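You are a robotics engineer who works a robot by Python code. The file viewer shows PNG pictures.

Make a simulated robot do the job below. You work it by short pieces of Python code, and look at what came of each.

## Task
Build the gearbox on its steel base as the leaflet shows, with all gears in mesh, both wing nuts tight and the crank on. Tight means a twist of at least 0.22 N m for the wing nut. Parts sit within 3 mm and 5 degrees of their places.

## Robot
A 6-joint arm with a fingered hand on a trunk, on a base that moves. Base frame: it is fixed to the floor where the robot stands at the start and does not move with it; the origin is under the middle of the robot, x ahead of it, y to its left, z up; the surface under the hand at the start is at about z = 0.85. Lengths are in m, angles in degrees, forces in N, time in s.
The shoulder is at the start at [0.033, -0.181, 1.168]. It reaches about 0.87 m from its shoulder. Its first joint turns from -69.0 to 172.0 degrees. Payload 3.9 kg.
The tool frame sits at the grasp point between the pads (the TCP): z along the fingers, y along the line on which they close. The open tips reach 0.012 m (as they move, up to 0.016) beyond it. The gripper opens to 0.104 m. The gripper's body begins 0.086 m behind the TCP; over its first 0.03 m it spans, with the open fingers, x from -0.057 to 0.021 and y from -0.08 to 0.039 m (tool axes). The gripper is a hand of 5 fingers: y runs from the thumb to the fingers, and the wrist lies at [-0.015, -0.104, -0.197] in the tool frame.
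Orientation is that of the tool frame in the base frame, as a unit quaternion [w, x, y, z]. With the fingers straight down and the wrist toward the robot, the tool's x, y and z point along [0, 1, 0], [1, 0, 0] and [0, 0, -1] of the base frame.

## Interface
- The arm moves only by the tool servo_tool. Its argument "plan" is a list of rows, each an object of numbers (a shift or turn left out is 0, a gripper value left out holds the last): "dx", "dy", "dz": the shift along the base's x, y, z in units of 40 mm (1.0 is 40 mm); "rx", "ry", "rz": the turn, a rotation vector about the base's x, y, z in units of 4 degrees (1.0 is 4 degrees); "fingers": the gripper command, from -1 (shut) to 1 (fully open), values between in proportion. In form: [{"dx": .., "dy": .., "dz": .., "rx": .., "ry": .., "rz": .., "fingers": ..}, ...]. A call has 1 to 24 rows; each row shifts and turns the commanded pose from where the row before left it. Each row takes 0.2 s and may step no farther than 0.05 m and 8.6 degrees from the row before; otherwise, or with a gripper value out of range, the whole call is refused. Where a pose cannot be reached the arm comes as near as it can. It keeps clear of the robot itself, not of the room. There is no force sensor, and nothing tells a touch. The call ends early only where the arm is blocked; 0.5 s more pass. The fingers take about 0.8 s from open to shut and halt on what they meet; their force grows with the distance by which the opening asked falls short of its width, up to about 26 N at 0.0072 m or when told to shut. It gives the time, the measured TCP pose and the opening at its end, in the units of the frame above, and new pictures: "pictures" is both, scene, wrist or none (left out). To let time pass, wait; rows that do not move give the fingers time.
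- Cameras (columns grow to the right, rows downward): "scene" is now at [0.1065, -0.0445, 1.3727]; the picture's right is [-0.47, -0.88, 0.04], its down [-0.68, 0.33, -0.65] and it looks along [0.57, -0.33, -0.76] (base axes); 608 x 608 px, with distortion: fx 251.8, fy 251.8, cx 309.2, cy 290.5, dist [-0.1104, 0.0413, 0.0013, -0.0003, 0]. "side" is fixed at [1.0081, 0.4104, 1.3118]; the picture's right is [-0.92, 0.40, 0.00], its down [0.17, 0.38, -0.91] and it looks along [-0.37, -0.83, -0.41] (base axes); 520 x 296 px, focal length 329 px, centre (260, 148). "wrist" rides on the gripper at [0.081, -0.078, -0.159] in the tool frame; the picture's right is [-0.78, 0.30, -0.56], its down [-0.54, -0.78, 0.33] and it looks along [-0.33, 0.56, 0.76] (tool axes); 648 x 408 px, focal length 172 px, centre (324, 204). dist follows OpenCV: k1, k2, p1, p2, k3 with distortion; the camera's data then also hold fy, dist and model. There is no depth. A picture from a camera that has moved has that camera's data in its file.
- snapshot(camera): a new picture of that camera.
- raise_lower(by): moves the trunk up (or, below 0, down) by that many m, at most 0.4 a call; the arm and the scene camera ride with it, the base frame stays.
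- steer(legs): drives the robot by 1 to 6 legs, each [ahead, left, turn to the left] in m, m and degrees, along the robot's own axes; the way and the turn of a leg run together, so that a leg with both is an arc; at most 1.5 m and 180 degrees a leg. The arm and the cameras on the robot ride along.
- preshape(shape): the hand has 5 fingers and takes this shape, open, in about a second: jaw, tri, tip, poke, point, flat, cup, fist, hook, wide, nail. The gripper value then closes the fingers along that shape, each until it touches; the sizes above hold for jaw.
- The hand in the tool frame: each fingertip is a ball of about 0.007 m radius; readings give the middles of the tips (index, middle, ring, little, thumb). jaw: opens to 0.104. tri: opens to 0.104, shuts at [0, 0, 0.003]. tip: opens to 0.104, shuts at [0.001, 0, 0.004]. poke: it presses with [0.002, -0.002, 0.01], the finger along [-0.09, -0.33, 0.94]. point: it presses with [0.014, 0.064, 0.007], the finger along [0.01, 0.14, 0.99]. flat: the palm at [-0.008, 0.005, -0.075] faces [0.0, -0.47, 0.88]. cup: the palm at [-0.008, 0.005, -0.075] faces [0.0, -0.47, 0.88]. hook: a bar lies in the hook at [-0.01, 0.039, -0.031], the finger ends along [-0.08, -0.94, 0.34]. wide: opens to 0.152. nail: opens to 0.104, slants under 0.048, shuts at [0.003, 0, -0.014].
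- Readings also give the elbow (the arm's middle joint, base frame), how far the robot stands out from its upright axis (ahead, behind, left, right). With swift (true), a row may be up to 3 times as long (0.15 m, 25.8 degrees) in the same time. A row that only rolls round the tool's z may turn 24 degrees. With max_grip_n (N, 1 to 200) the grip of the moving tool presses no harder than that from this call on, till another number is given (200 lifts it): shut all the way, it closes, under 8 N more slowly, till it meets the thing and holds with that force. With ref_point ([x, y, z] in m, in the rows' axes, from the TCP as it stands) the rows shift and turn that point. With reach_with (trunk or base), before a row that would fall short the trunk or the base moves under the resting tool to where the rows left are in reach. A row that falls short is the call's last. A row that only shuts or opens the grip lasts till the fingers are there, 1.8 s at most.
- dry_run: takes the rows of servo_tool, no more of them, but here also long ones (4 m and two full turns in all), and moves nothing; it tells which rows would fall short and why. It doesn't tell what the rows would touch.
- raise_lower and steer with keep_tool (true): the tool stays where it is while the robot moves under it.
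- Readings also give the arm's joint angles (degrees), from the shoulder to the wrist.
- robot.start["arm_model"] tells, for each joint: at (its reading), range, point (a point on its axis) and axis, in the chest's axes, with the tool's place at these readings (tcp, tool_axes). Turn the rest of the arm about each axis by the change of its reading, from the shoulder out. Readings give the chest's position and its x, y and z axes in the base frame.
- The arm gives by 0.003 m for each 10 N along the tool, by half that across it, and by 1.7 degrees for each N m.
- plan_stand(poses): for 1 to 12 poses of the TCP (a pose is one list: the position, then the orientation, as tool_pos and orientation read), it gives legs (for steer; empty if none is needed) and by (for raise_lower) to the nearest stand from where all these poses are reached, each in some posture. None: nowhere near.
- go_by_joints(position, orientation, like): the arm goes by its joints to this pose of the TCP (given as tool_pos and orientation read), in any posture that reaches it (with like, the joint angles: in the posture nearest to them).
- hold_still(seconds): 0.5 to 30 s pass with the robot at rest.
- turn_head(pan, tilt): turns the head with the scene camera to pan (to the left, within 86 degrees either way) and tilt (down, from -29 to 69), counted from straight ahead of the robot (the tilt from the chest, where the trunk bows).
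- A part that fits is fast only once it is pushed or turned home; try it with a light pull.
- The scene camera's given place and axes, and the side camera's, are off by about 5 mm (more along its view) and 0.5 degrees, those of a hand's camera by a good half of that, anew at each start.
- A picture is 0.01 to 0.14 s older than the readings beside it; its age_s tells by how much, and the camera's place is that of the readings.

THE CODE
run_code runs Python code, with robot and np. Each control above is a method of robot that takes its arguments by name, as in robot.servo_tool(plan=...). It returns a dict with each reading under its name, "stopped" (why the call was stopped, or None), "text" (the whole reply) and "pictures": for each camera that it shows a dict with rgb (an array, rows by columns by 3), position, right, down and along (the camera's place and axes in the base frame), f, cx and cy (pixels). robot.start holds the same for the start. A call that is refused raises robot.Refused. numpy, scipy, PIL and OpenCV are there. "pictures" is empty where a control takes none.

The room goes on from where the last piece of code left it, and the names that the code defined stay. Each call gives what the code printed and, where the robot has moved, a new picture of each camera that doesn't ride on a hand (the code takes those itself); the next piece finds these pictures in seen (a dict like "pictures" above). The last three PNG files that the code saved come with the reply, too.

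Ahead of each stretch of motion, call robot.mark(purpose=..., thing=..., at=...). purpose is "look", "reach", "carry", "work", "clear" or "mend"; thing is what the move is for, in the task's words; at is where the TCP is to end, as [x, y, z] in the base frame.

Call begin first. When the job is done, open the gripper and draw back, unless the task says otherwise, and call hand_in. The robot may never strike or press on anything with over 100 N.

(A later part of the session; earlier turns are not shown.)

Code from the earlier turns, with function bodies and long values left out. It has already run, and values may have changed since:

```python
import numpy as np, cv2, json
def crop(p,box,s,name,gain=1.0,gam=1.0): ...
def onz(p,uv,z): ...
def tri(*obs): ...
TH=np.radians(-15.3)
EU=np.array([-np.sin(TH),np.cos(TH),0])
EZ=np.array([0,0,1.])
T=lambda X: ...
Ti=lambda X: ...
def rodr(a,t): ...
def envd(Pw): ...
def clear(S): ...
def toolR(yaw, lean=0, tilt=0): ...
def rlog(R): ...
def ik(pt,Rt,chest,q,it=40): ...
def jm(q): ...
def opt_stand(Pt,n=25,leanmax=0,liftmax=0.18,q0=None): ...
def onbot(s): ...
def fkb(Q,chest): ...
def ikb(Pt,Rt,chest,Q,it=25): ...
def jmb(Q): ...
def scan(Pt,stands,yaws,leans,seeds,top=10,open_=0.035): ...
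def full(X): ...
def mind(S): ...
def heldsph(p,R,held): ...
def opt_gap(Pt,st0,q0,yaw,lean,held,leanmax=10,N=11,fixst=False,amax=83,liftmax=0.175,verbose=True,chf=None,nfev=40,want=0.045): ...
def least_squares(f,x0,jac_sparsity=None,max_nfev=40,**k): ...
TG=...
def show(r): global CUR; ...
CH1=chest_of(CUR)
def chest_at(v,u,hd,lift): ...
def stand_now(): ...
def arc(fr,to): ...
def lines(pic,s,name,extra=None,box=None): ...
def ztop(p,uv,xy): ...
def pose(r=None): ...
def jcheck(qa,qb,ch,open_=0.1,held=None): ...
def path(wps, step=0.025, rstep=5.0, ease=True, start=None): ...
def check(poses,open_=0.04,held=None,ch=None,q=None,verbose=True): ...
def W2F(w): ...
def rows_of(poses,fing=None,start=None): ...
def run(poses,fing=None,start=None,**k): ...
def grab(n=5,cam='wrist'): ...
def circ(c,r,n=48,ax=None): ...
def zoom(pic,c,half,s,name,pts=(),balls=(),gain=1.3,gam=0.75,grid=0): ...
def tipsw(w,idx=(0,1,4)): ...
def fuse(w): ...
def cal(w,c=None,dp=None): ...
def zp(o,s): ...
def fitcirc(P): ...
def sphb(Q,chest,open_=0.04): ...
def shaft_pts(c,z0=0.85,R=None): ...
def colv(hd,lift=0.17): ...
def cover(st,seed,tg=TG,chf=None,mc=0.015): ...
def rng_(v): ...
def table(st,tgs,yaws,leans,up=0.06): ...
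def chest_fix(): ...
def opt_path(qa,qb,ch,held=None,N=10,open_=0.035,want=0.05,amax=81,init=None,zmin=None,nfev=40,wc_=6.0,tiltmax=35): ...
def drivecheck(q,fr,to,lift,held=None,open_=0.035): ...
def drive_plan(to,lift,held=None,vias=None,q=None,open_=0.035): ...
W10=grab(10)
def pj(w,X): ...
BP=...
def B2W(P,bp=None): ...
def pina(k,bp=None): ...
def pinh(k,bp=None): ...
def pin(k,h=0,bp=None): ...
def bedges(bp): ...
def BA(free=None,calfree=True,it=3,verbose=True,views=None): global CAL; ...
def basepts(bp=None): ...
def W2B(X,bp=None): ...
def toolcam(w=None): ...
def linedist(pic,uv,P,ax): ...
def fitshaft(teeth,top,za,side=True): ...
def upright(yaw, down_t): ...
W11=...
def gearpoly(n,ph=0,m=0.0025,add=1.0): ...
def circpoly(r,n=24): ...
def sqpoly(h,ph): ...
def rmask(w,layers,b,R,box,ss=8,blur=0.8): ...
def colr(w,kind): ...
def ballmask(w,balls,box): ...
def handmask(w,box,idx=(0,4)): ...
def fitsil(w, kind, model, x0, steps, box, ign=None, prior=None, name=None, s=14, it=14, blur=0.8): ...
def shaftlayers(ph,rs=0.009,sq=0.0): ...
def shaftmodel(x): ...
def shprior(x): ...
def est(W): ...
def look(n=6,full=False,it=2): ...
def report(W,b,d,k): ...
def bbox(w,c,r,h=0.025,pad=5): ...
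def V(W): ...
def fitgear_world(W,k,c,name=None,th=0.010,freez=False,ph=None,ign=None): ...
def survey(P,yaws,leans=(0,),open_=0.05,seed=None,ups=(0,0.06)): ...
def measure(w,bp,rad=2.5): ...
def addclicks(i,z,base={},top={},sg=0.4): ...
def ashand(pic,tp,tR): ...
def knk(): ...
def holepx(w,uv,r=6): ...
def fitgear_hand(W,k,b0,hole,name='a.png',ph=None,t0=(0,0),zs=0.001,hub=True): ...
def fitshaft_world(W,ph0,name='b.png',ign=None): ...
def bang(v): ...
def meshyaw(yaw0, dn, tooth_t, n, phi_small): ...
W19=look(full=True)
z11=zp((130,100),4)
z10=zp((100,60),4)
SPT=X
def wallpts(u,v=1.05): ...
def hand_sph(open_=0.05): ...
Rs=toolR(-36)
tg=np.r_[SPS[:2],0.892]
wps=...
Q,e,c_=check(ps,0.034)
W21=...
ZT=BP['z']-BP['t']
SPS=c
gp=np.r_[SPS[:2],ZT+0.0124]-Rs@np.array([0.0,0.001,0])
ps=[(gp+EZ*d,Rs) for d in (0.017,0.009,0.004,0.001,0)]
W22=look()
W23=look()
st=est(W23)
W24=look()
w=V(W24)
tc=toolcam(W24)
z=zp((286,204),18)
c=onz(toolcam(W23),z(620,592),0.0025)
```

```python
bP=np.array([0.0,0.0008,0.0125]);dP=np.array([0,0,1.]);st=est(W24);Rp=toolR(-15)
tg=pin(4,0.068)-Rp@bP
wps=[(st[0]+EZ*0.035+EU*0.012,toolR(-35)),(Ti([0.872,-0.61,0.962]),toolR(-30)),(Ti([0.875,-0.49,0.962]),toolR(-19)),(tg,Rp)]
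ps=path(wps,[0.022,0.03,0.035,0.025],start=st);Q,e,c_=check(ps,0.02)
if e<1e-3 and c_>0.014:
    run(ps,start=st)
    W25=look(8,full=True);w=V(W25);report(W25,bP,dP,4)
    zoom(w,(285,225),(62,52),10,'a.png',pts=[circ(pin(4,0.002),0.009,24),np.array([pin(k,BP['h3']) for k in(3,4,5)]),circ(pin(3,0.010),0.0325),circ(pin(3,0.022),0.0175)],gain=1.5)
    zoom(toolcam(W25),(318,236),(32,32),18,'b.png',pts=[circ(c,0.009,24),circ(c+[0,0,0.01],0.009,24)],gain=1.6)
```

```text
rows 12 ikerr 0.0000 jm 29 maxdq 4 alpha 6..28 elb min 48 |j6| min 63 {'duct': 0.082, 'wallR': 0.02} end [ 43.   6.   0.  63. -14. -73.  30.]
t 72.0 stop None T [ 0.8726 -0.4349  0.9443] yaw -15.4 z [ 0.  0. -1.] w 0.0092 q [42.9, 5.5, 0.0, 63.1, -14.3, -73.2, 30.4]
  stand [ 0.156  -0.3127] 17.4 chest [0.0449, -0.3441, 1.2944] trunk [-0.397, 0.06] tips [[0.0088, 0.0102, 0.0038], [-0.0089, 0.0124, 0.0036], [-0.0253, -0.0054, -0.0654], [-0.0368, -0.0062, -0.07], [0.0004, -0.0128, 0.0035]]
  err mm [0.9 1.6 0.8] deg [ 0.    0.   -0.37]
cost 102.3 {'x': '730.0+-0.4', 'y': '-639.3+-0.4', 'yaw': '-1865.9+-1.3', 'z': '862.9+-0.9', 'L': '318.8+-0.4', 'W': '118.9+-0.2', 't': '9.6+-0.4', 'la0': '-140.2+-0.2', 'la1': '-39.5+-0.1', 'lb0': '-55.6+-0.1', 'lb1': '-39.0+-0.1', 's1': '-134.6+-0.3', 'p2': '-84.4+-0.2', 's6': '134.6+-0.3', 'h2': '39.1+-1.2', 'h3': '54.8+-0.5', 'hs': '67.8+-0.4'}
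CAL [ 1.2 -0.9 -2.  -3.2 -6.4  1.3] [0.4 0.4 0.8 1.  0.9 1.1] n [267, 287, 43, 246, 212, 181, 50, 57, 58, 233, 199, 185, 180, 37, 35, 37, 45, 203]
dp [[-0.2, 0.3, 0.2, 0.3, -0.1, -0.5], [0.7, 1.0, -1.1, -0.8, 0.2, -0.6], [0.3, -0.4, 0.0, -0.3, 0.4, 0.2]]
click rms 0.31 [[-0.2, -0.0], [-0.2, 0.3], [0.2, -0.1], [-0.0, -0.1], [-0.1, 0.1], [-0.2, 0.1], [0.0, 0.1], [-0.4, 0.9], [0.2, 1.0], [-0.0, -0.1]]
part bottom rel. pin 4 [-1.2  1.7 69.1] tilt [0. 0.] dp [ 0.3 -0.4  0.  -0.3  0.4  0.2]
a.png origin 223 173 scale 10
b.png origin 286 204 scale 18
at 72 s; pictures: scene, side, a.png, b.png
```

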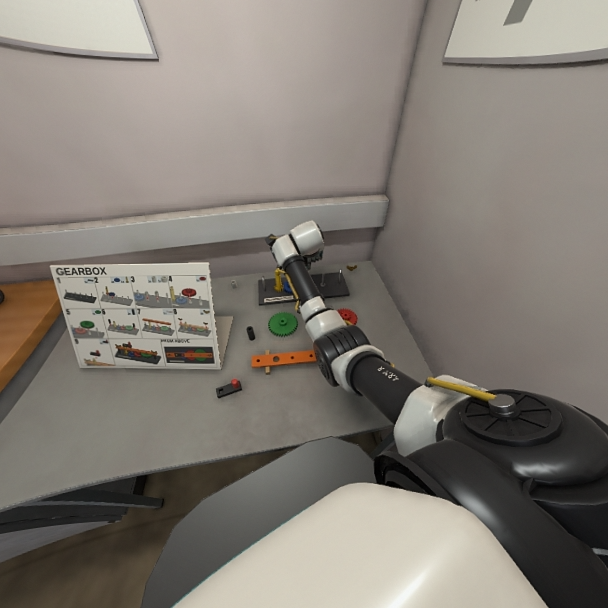

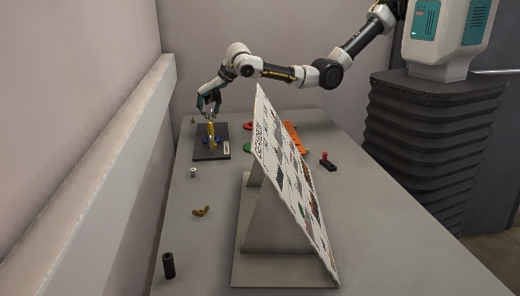

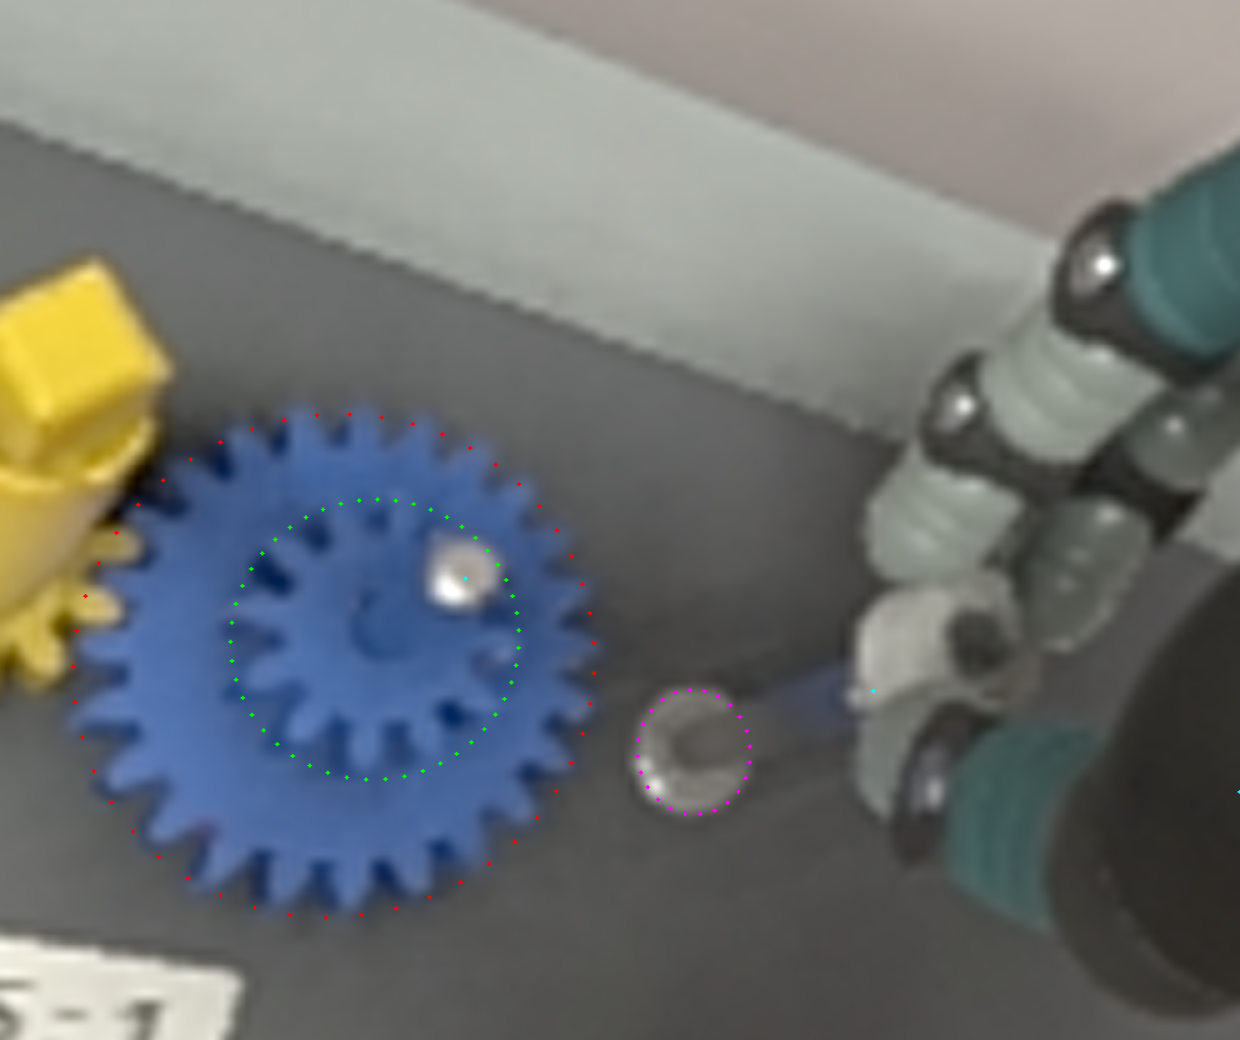

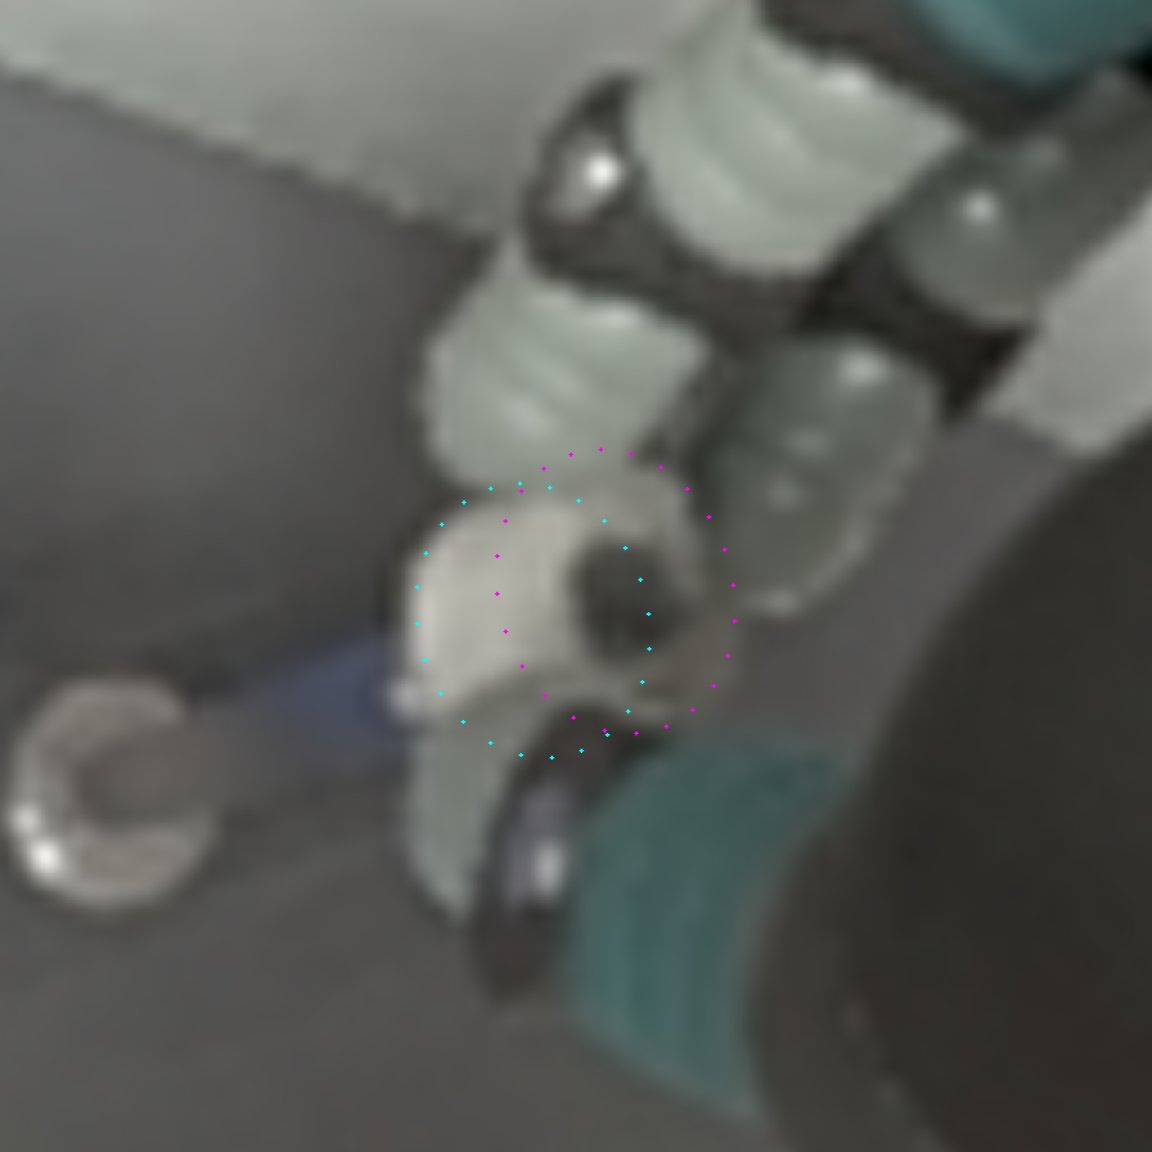

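```python
c=onz(toolcam(W25),zp((286,204),18)(624,595),0.002);print(c);bP=np.array([c[0],c[1],0.0125]);st=est(W25);report(W25,bP,dP,4)
ps=[(pin(4,h)-Rp@bP,Rp) for h in (0.064,0.060,0.057,0.054,0.051,0.047,0.042,0.038)]
run(ps,start=st)
W26=look();report(W26,bP,dP,4)
zoom(toolcam(W26),(318,236),(32,32),18,'b.png',pts=[circ(c,0.009,24),circ(c+[0,0,0.01],0.009,24)],gain=1.6)
```

```text
[-0.0003  0.0004  0.002 ]
part bottom rel. pin 4 [-1.   1.3 69.1] tilt [0. 0.] dp [ 0.3 -0.4  0.  -0.3  0.4  0.2]
t 73.9 stop None T [ 0.8705 -0.4364  0.9127] yaw -14.7 z [ 0.  0. -1.] w 0.0093 q [41.2, 5.6, 0.0, 60.3, -14.3, -68.7, 31.2]
  stand [ 0.1561 -0.3126] 17.5 chest [0.0453, -0.3438, 1.2944] trunk [-0.397, 0.06] tips [[0.01, 0.0105, 0.0046], [-0.0089, 0.0124, 0.0036], [-0.0253, -0.0054, -0.0654], [-0.0368, -0.0062, -0.07], [-0.0004, -0.0119, 0.0033]]
  err mm [-1.6  0.4 -0.7] deg [0.  0.  0.3]
part bottom rel. pin 4 [-0.6 -0.5 38.7] tilt [-0. -0.] dp [ 0.3 -0.1  0.8  0.5  0.4 -0.4]
b.png origin 286 204 scale 18
at 74 s; pictures: scene, side, b.png
```

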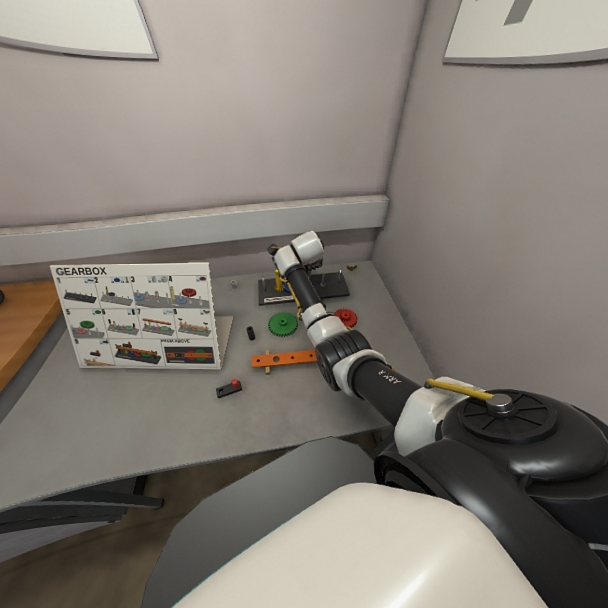

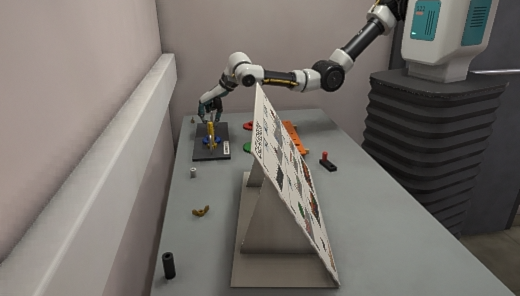

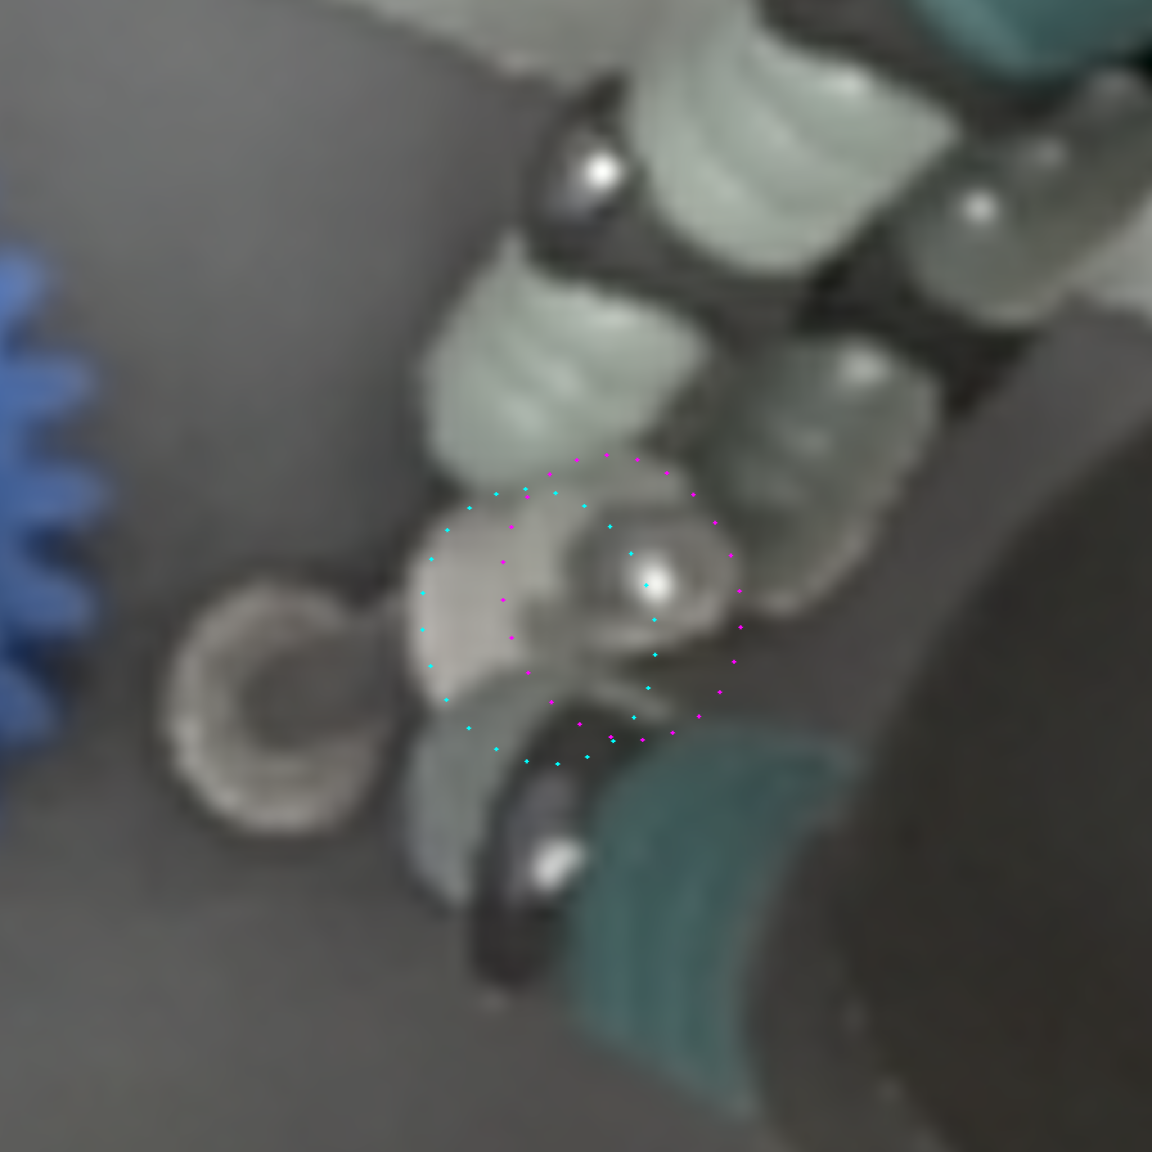

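```python
st=est(W26);o=report(W26,bP,dP,4)
run([(st[0]+EZ*(h-o[2])+(pin(4,0)-st[0]-st[1]@bP)*[.5,.5,0],st[1]) for h in (0.032,0.022,0.013,0.007,0.0045)],start=st)
robot.mark(purpose='clear',thing='short spacer',at=[float(v) for v in pin(4,0.09)])
show(robot.servo_tool(plan=[dict(fingers=W2F(0.028))]))
W27=look();w=V(W27)
zoom(w,(312,236),(36,32),16,'a.png',pts=[circ(pin(4,0.012),0.009,24),circ(pin(4,0.002),0.009,24)],gain=1.6)
TG.update(sl1=[0.695,-0.236,0.893],s6=[0.873,-0.556,0.912],s1=[0.878,-0.288,0.912])
TB={}
for h in (30,35,40,45):
  for u in (-0.33,-0.28,-0.23,-0.18):
    for l in (0.06,0.12,0.17):
        st_=(0.373-0.018-colv(h),u,h,l);TB[st_]=table(st_,['spT','red','s6','p5','green','sl1'],np.arange(-90,71,10),dict(spT=[0,-6,6],red=[0],s6=[0],p5=[0],green=[0],sl1=[0]),up=0.05)
for st_,o in sorted(TB.items(),key=lambda kv:-sum(min(max(v[0],-30),25) for v in kv[1].values()))[:10]:
    print(np.round(st_,3),{k:(v[0],int(v[1]),v[2]) for k,v in o.items()},o['spT'][3].round(),o['red'][3].round())
```

```text
part bottom rel. pin 4 [-0.6 -0.5 38.7] tilt [-0. -0.] dp [ 0.3 -0.1  0.8  0.5  0.4 -0.4]
t 75.1 stop None T [ 0.8721 -0.436   0.8783] yaw -14.7 z [-0.0028 -0.     -1.    ] w 0.0091 q [40.6, 5.4, 0.0, 54.6, -15.1, -62.7, 33.0]
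  stand [ 0.156  -0.3126] 17.4 chest [0.0442, -0.3433, 1.2952] trunk [-0.397, 0.06] tips [[0.01, 0.0105, 0.0046], [-0.0089, 0.0124, 0.0036], [-0.0253, -0.0054, -0.0654], [-0.0368, -0.0062, -0.07], [0.0011, -0.0115, 0.0028]]
  err mm [ 0.2  0.4 -1.6] deg [-0.01  0.14  0.07]
t 76.7 stop None T [ 0.8705 -0.4373  0.8784] yaw -14.7 z [-0.0028 -0.     -1.    ] w 0.027 q [40.5, 5.5, 0.0, 54.7, -15.2, -62.7, 33.1]
  stand [ 0.156  -0.3127] 17.4 chest [0.0441, -0.3438, 1.2952] trunk [-0.397, 0.06] tips [[0.0088, 0.0207, 0.0042], [-0.009, 0.0221, 0.0044], [-0.0251, -0.0083, -0.056], [-0.0361, -0.0093, -0.0625], [-0.0001, -0.0217, 0.0028]]
a.png origin 276 204 scale 16
[ 0.149 -0.28  30.     0.06 ] {'spT': (21, 30, 6), 'red': (7, -50, 0), 's6': (57, -70, 0), 'p5': (56, -70, 0), 'green': (42, -20, 0), 'sl1': (35, 40, 0)} [ 68.   9.   0.  23.  16. -53. -11.] [  -6.   51.    0.  115.   13. -101.   93.]
[ 0.147 -0.23  35.     0.12 ] {'spT': (2, 20, 6), 'red': (71, -80, 0), 's6': (57, -70, 0), 'p5': (56, -70, 0), 'green': (42, -20, 0), 'sl1': (42, 0, 0)} [ 54.  17.   0.  33.  16. -49.   1.] [  -9.   52.    0.  100.   19. -105.  120.]
[ 0.149 -0.18  30.     0.12 ] {'spT': (-4, 30, 0), 'red': (122, -80, 0), 's6': (57, -70, 0), 'p5': (56, -70, 0), 'green': (42, -20, 0), 'sl1': (42, 0, 0)} [ 59.  15.   0.  26.  20. -48. -19.] [  -4.   49.    0.   94.   15. -101.  111.]
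[ 0.149 -0.33  30.     0.06 ] {'spT': (-1000, -90, 0), 'red': (37, -40, 0), 's6': (57, -70, 0), 'p5': (56, -70, 0), 'green': (97, 10, 0), 'sl1': (30, 70, 0)} [ 63.  -6.   0.  31. -32. -97. 122.] [   0.   38.    0.  116.    2. -101.   76.]
[ 0.149 -0.33  30.     0.12 ] {'spT': (-1000, -90, 0), 'red': (97, -50, 0), 's6': (57, -70, 0), 'p5': (56, -70, 0), 'green': (97, 10, 0), 'sl1': (30, 70, 0)} [ 57.  -5.   0.  31. -32. -90. 124.] [  3.  27.   0. 102. -10. -97.  79.]
[ 0.149 -0.33  30.     0.17 ] {'spT': (-1000, -90, 0), 'red': (151, -70, 0), 's6': (57, -70, 0), 'p5': (76, -60, 0), 'green': (97, 10, 0), 'sl1': (30, 70, 0)} [ 52.  -5.   0.  31. -32. -82. 126.] [  9.  19.   0.  85. -18. -99.  94.]
[ 0.149 -0.28  30.     0.12 ] {'spT': (-1000, -90, 0), 'red': (99, -60, 0), 's6': (57, -70, 0), 'p5': (56, -70, 0), 'green': (42, -20, 0), 'sl1': (35, 40, 0)} [ 57.  -2.   0.  31. -31. -91. 121.] [   0.   34.    0.  101.   -3. -100.   90.]
[ 0.149 -0.28  30.     0.17 ] {'spT': (-1000, -90, 0), 'red': (145, -70, 0), 's6': (57, -70, 0), 'p5': (76, -60, 0), 'green': (58, -10, 0), 'sl1': (33, 50, 0)} [ 51.  -2.   0.  31. -31. -84. 123.] [  4.  27.   0.  87. -10. -97.  96.]
[ 0.149 -0.23  30.     0.12 ] {'spT': (-1000, -90, 0), 'red': (105, -70, 0), 's6': (57, -70, 0), 'p5': (56, -70, 0), 'green': (42, -20, 0), 'sl1': (41, 20, 0)} [ 56.   1.   0.  31. -30. -92. 118.] [  -2.   42.    0.   98.    6. -101.  101.]
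[ 0.149 -0.23  30.     0.17 ] {'spT': (-1000, -90, 0), 'red': (160, -80, 0), 's6': (57, -70, 0), 'p5': (76, -60, 0), 'green': (42, -20, 0), 'sl1': (41, 20, 0)} [ 51.   1.   0.  31. -30. -86. 120.] [  4.  33.   0.  84.  -3. -99. 104.]
at 77 s; pictures: scene, side, a.png
```

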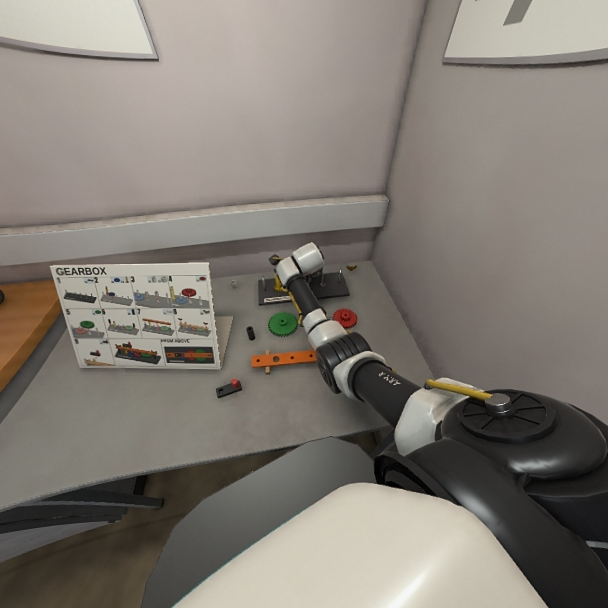

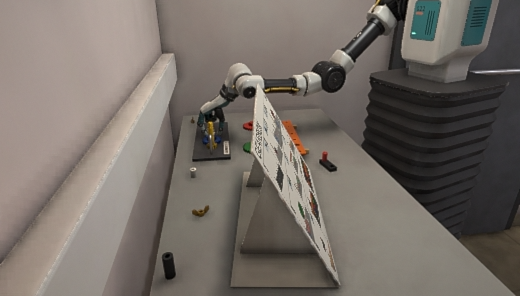

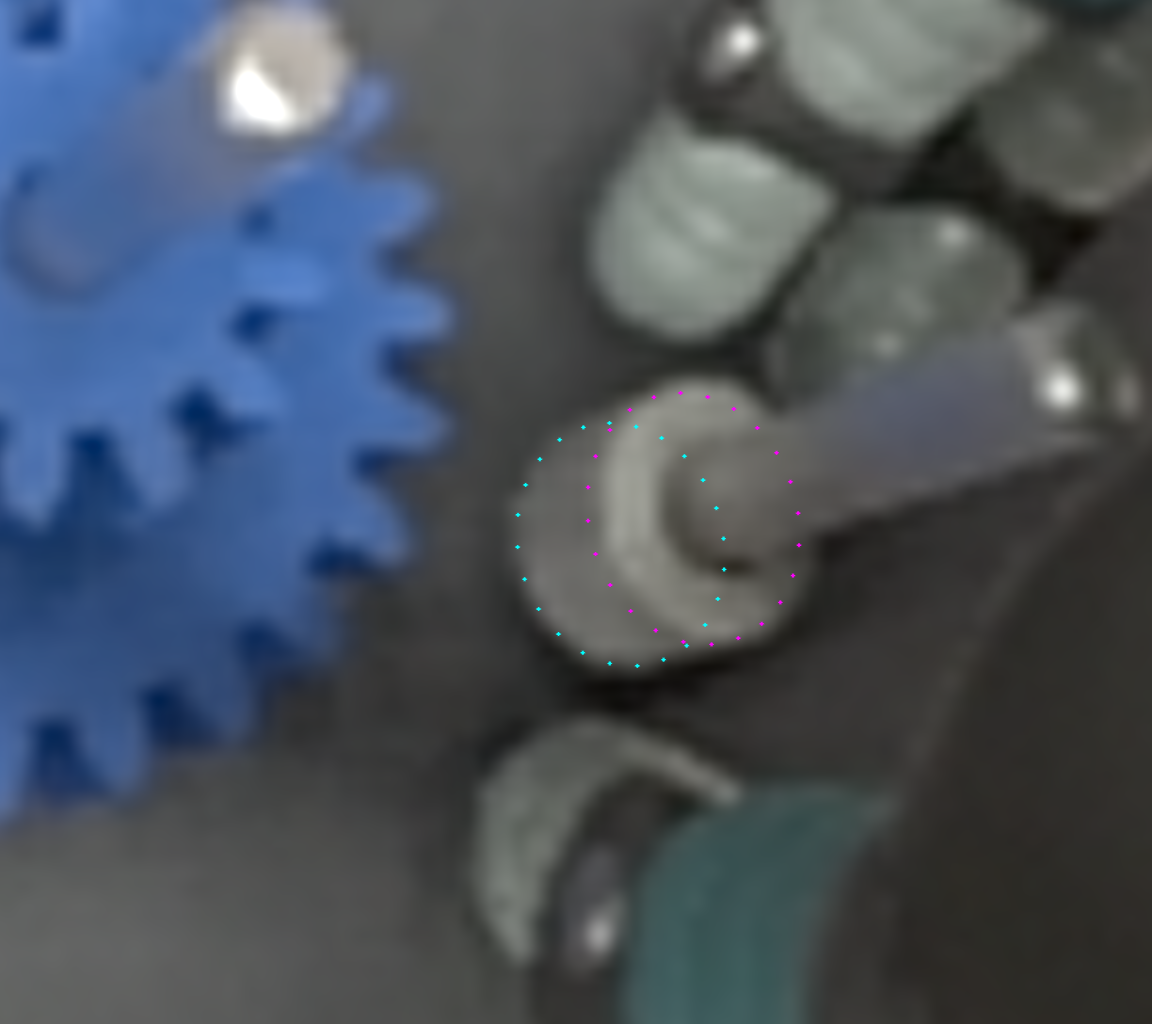

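```python
LIFT=0.122
def chest_at(v,u,hd,lift):
    Rz=rodr(EZ,np.radians(hd)+TH);b=Ti([v,u,0])
    c=np.array([np.interp(lift,[0,0.122,0.172],[-0.0055,-0.0255,-0.0305]),-0.0088,1.1700+lift*1.004])
    Rc=rodr([0,1,0],np.radians(np.interp(lift,[0,0.122,0.172],[5.07,PITCH,0])))@CH1[1]
    return b+Rz@c,Rz@Rc
ch=chest_fix();s=stand_now();Rz=rodr(EZ,np.radians(s[2])+TH)
print(Rz.T@(ch[0]-Ti([s[0],s[1],0])),np.degrees(rlog(Rz.T@ch[1])));PITCH=np.degrees(rlog(Rz.T@ch[1]))[1]
def survey2(P,st,yaws,leans=(0,),open_=0.03,ups=(0,0.06,0.11)):
    ch=chest_at(*st)
    for l in leans:
      for yw in yaws:
        o=[]
        for dz in ups:
            q,e=ik(np.array(P)+EZ*dz,toolR(yw,l),ch,[30,30,0,70,5,-70,30-(yw-st[2]+30)*0.8]);c=clear(sphb(q[None],ch,open_)[0]);k=min(c,key=lambda k:c[k][0])
            o.append('%s e%.3f %s %.0f'%(q.round().astype(int).tolist(),e,k,c[k][0]*1000))
        print(yw,l,' | '.join(o))
for st_ in ((0.147,-0.31,45,LIFT),(0.147,-0.33,52,LIFT)):
    print(st_);survey2(np.r_[SPT[:2],0.872],st_,(20,30,40,50))
    survey2(pin(5,0.02),st_,(-15,10,30),ups=(0,0.08))
```

```text
[-0.0243 -0.0027  1.2932] [0.1386 0.6824 0.0492]
(0.147, -0.31, 45, 0.122)
20 0 [50, 18, 0, 35, 3, -50, 14] e0.000 leaf -0 | [49, 19, 0, 48, 5, -62, 14] e0.000 leaf -11 | [51, 20, 0, 55, 5, -70, 13] e0.000 leaf 13
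30 0 [51, 20, 0, 34, 13, -49, -2] e0.000 leaf 13 | [49, 21, 0, 48, 13, -62, 1] e0.000 leaf 5 | [51, 22, 0, 55, 14, -69, 2] e0.000 duct 25
40 0 [55, 21, 0, 28, 23, -49, -18] e0.000 leaf 24 | [51, 23, 0, 46, 22, -62, -12] e0.000 duct 21 | [52, 24, 0, 52, 22, -70, -10] e0.000 duct 21
50 0 [61, 23, 0, 19, 32, -49, -36] e0.010 leaf 36 | [55, 24, 0, 39, 30, -63, -27] e0.000 duct 18 | [55, 25, 0, 48, 29, -70, -23] e0.000 duct 18
-15 0 [-8, 58, 0, 86, 24, -62, 69] e0.000 wallR 68 | [-43, 102, 0, 97, 48, -43, 103] e0.024 wallR 85
10 0 [-19, 69, 0, 86, 41, -40, 49] e0.000 wallR 38 | [-12, 71, 0, 97, 53, -54, 44] e0.098 wallR 47
30 0 [-20, 73, 0, 82, 68, -31, 12] e0.000 wallR 37 | [0, 66, 0, 88, 67, -57, 9] e0.080 wallR 70
(0.147, -0.33, 52, 0.122)
20 0 [43, 25, 0, 44, 7, -54, 18] e0.000 leaf 6 | [43, 27, 0, 56, 9, -65, 19] e0.000 leaf -10 | [45, 28, 0, 61, 9, -72, 18] e0.000 leaf 11
30 0 [43, 26, 0, 44, 17, -53, 4] e0.000 leaf 20 | [43, 29, 0, 56, 17, -64, 7] e0.000 leaf 6 | [44, 30, 0, 61, 18, -71, 7] e0.000 duct 25
40 0 [45, 28, 0, 42, 26, -53, -11] e0.000 leaf 32 | [44, 31, 0, 54, 26, -64, -6] e0.000 duct 21 | [45, 32, 0, 60, 26, -71, -4] e0.000 duct 21
50 0 [50, 30, 0, 35, 35, -54, -28] e0.000 duct 38 | [47, 32, 0, 50, 34, -64, -20] e0.000 duct 18 | [48, 34, 0, 56, 34, -72, -17] e0.000 duct 18
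-15 0 [-30, 73, 0, 91, 32, -53, 90] e0.024 wallR 49 | [-17, 70, 0, 101, 39, -74, 83] e0.122 wallR 66
10 0 [-43, 82, 0, 90, 44, -26, 70] e0.080 wallR 52 | [-23, 76, 0, 100, 53, -50, 56] e0.167 wallR 61
30 0 [-60, 106, 0, 64, 164, -14, -68] e0.034 duct 60 | [-21, 77, 0, 89, 80, -38, 14] e0.156 wallR 64
at 77 s; pictures: none, as the robot has not moved
```

```python
st=est(W27);via=Ti([0.872,-0.315,0.99]);Rv=toolR(25)
wps=[(st[0]+EZ*0.055,toolR(-14)),(Ti([0.868,-0.405,0.983]),toolR(3)),(via,Rv)]
ps=path(wps,[0.025,0.03,0.035],rstep=6.5,start=st);Q,e,c_=check(ps,0.03)
A2=(0.146,-0.315,46)
q=Q[-1]
for t in np.linspace(0,1,6):
    s=np.array(stand_now())*(1-t)+np.array(A2)*t;ch=chest_at(*s,LIFT);q,ee=ik(via,Rv,ch,q);print(q.round(),round(ee,4),mind(sphb(q[None],ch)[0]).min().round(3),round(0.373-s[0]-colv(s[2]),3))
if e<1e-3 and c_>0.025:
    robot.mark(purpose='reach',thing='tall spacer',at=[float(v) for v in np.r_[SPT[:2],0.872]])
    run(ps,fing=W2F(0.032),start=st)
    W28=look(full=True)
    show(robot.steer(legs=[arc(stand_now(),A2)],keep_tool=True))
    W29=look(full=True);w=V(W29)
    crop(W29,(130,100,430,408),4,'c.png',1.2,0.85)
```

```text
rows 11 ikerr 0.0000 jm 23 maxdq 6 alpha 0..7 elb min 57 |j6| min 65 {'leaf': 0.087, 'duct': 0.083} end [ 51.   0.   0.  63.   5. -76.  -7.]
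[ 51.  -0.   0.  62.   4. -76.  -7.] 0.0 0.08 0.021
[ 47.   7.   0.  69.   8. -79.  -4.] 0.0 0.08 0.017
[ 42.  15.   0.  76.  12. -81.  -0.] 0.0 0.08 0.015
[ 36.  23.   0.  82.  18. -82.   5.] 0.0 0.08 0.015
[ 29.  34.   0.  88.  25. -80.  13.] 0.0 0.08 0.018
[ 19.  47.   0.  93.  34. -76.  23.] 0.0 0.08 0.022
t 79.4 stop None T [ 0.8698 -0.3135  0.9903] yaw 25.0 z [ 0.0027  0.001  -1.    ] w 0.0305 q [50.1, 0.2, 0.0, 63.5, 4.7, -76.2, -7.3]
  stand [ 0.156  -0.3127] 17.4 chest [0.0445, -0.3432, 1.2952] trunk [-0.397, 0.06] tips [[0.009, 0.0233, 0.0038], [-0.0095, 0.023, 0.0041], [-0.0253, -0.0067, -0.0561], [-0.0369, -0.0087, -0.0617], [0.0004, -0.0243, 0.0027]]
  err mm [-2.2  1.5  0.3] deg [ 0.06 -0.15 -0.04]
cost 130.3 {'x': '730.0+-0.4', 'y': '-639.0+-0.4', 'yaw': '-1865.1+-1.2', 'z': '862.9+-0.8', 'L': '318.9+-0.4', 'W': '119.1+-0.2', 't': '9.4+-0.3', 'la0': '-140.3+-0.2', 'la1': '-39.6+-0.1', 'lb0': '-55.7+-0.1', 'lb1': '-39.1+-0.1', 's1': '-134.6+-0.3', 'p2': '-84.4+-0.2', 's6': '134.6+-0.3', 'h2': '39.1+-1.2', 'h3': '54.8+-0.5', 'hs': '67.9+-0.4'}
CAL [ 1.3 -0.9 -2.2 -3.4 -6.1  1.8] [0.4 0.4 0.8 1.  0.8 1. ] n [267, 287, 43, 246, 212, 181, 51, 57, 58, 233, 199, 184, 180, 38, 35, 37, 45, 203, 196, 178, 242]
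dp [[0.2, 0.0, 0.8, 0.5, 0.4, -0.4], [0.5, -0.3, -0.1, 0.4, 0.5, -1.0], [0.2, -0.9, -0.5, -0.4, -0.4, 0.5]]
click rms 0.31 [[-0.2, -0.1], [-0.2, 0.3], [0.2, -0.1], [-0.0, -0.1], [-0.1, 0.1], [-0.2, 0.1], [0.0, 0.1], [-0.4, 0.9], [0.2, 1.0], [-0.0, -0.1]]
t 84.0 stop None T [ 0.871  -0.3162  0.9917] yaw 25.0 z [-0.0003  0.0089 -1.    ] w 0.0305 q [17.5, 48.3, 0.0, 93.8, 34.6, -74.9, 23.3]
  stand [ 0.148 -0.311] 46.1 chest [0.0381, -0.3585, 1.2952] trunk [-0.398, 0.059] tips [[0.009, 0.0233, 0.0038], [-0.0095, 0.023, 0.0041], [-0.0253, -0.0067, -0.0561], [-0.0369, -0.0087, -0.0617], [0.0004, -0.0243, 0.0027]]
cost 139.2 {'x': '729.9+-0.4', 'y': '-638.9+-0.4', 'yaw': '-1865.0+-1.2', 'z': '863.0+-0.8', 'L': '319.0+-0.4', 'W': '119.2+-0.2', 't': '9.4+-0.3', 'la0': '-140.4+-0.2', 'la1': '-39.5+-0.1', 'lb0': '-55.7+-0.1', 'lb1': '-39.1+-0.1', 's1': '-134.6+-0.3', 'p2': '-84.3+-0.2', 's6': '134.7+-0.3', 'h2': '39.1+-1.2', 'h3': '54.8+-0.5', 'hs': '67.9+-0.4'}
CAL [ 1.3 -1.1 -2.3 -3.6 -6.1  1.8] [0.4 0.4 0.8 1.  0.8 1. ] n [267, 287, 43, 246, 212, 181, 49, 57, 58, 233, 199, 184, 180, 38, 35, 37, 46, 203, 196, 178, 242, 243]
dp [[0.5, -0.3, -0.1, 0.5, 0.5, -0.9], [0.2, -0.8, -0.5, -0.3, -0.4, 0.5], [0.2, -0.9, -0.4, -0.7, -0.4, 0.0]]
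click rms 0.31 [[-0.2, -0.1], [-0.2, 0.3], [0.2, -0.1], [-0.0, -0.1], [-0.1, 0.1], [-0.2, 0.1], [0.0, 0.1], [-0.4, 1.0], [0.2, 1.0], [-0.0, -0.1]]
at 84 s; pictures: scene, side, c.png
```

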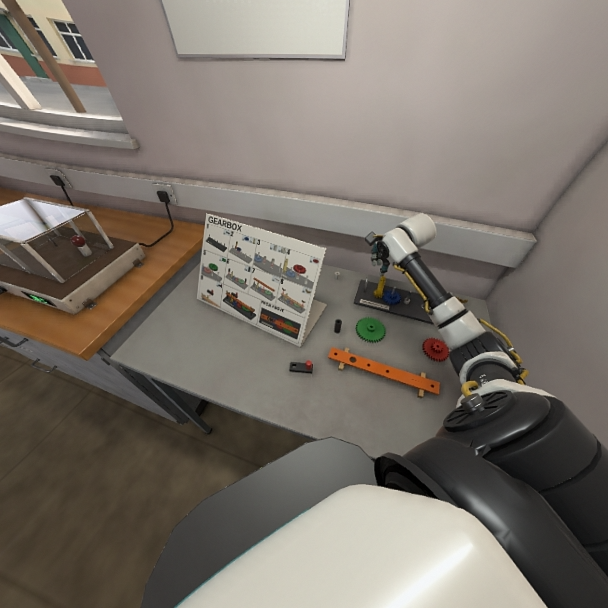

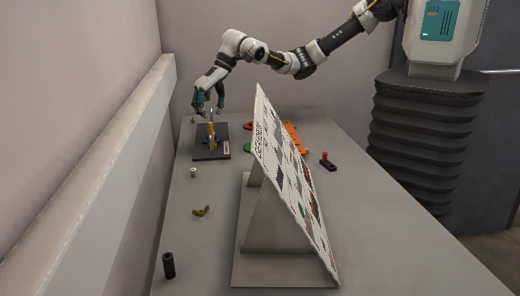

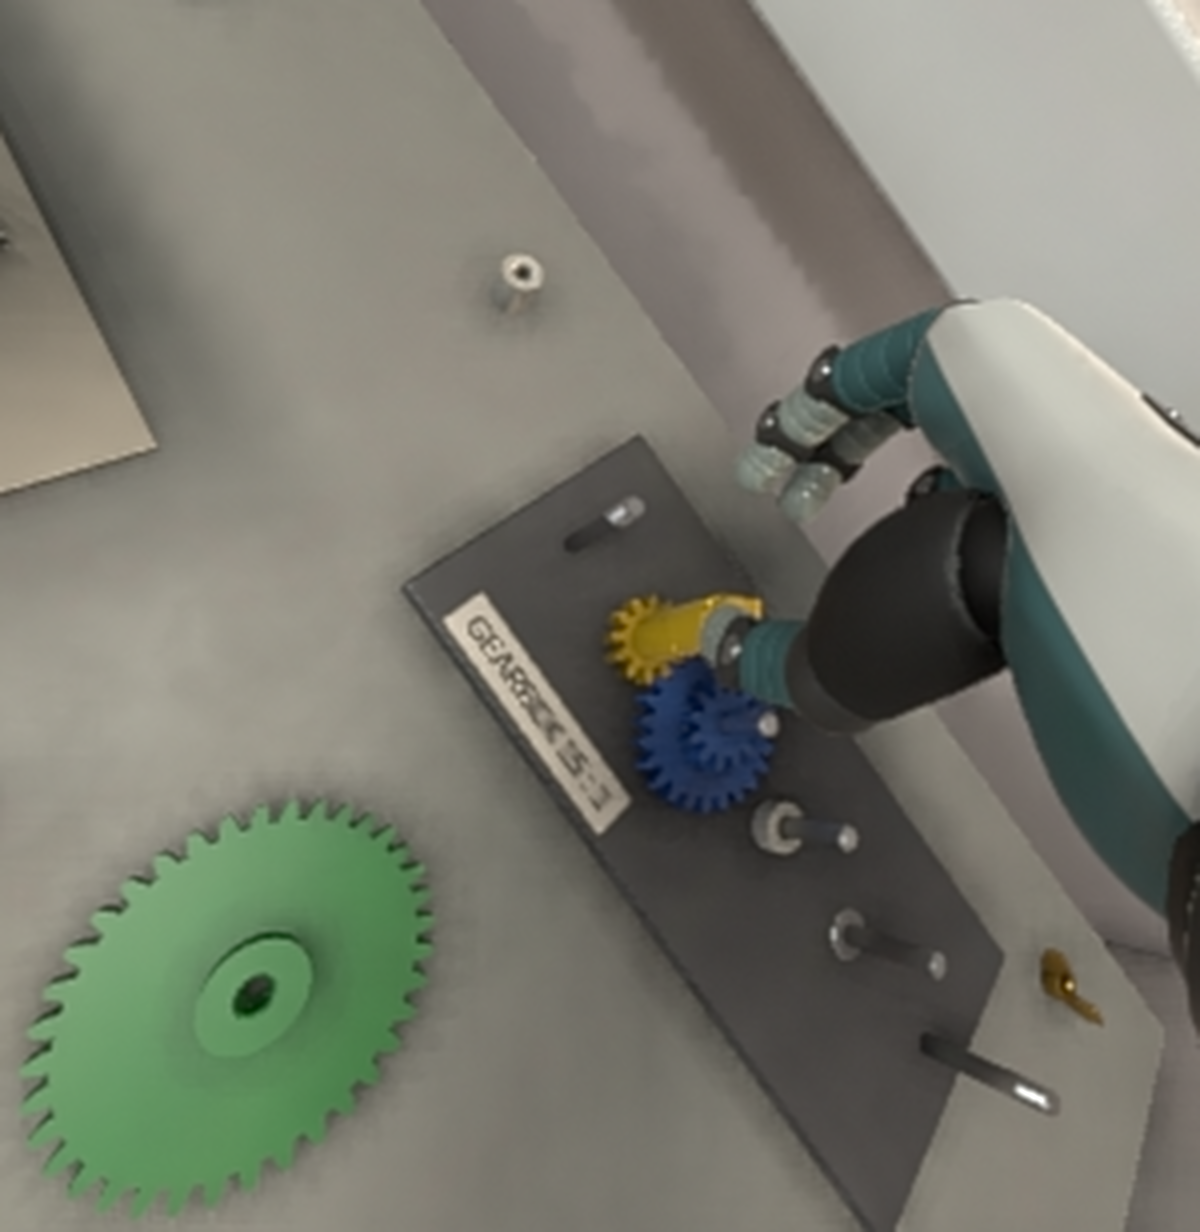

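```python
ZT=0.8527
X,e=tri((V(W11),z11(400,231)),(V(W10),z10(337,361)),(V(W29),z11(522,272)));print('tall top',T(X),X[2]-ZT,e);SPT=X
st=est(W29);Rs=toolR(41)
wps=[(Ti([0.905,-0.225,0.965]),toolR(39)),(np.r_[SPT[:2],0.92]-EU*0.004,Rs),(np.r_[SPT[:2],0.897],Rs)]
ps=path(wps,[0.03,0.025,0.018],start=st);Q,e,c_=check(ps,0.032)
print(robot.dry_run(plan=rows_of(ps))['text'])
if e<1e-3 and c_>0.018:
    run(ps,start=st)
    W30=look();w=V(W30)
    zoom(w,(312,236),(32,32),18,'a.png',pts=[circ(SPT,0.009,24),circ([SPT[0],SPT[1],ZT],0.009,24)],balls=tipsw(w),gain=1.4)
    crop(W30,(0,0,430,408),3,'c.png',1.2,0.85)
```

```text
tall top [ 0.9317 -0.1754  0.8703] 0.017551198934492418 [array([-0.2, -0.2]), array([ 0., -0.]), array([0.1, 0.3])]
rows 10 ikerr 0.0000 jm 34 maxdq 9 alpha 23..45 elb min 36 |j6| min 55 {'leaf': 0.023, 'duct': 0.021, 'wall': 0.065} end [ 53.  23.   0.  36.  24. -55. -17.]
every row is in reach
fingertips at the last pose, as now bent (base frame): [[0.868, -0.398, 0.892], [0.876, -0.414, 0.892], [0.856, -0.441, 0.952], [0.859, -0.453, 0.958], [0.83, -0.426, 0.893]]
t 86.5 stop None T [ 0.9326 -0.1751  0.8944] yaw 40.9 z [-0.0012 -0.0038 -1.    ] w 0.0305 q [53.6, 22.7, 0.0, 34.6, 23.1, -54.0, -16.9]
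  stand [ 0.148 -0.311] 46.1 chest [0.0385, -0.3556, 1.2955] trunk [-0.398, 0.059] tips [[0.009, 0.0233, 0.0038], [-0.0095, 0.023, 0.0041], [-0.0253, -0.0067, -0.0561], [-0.0369, -0.0087, -0.0617], [0.0004, -0.0243, 0.0027]]
  err mm [ 0.9  0.3 -2.6] deg [-0.22  0.07 -0.12]
a.png origin 280 204 scale 18
at 86 s; pictures: scene, side, a.png, c.png
```

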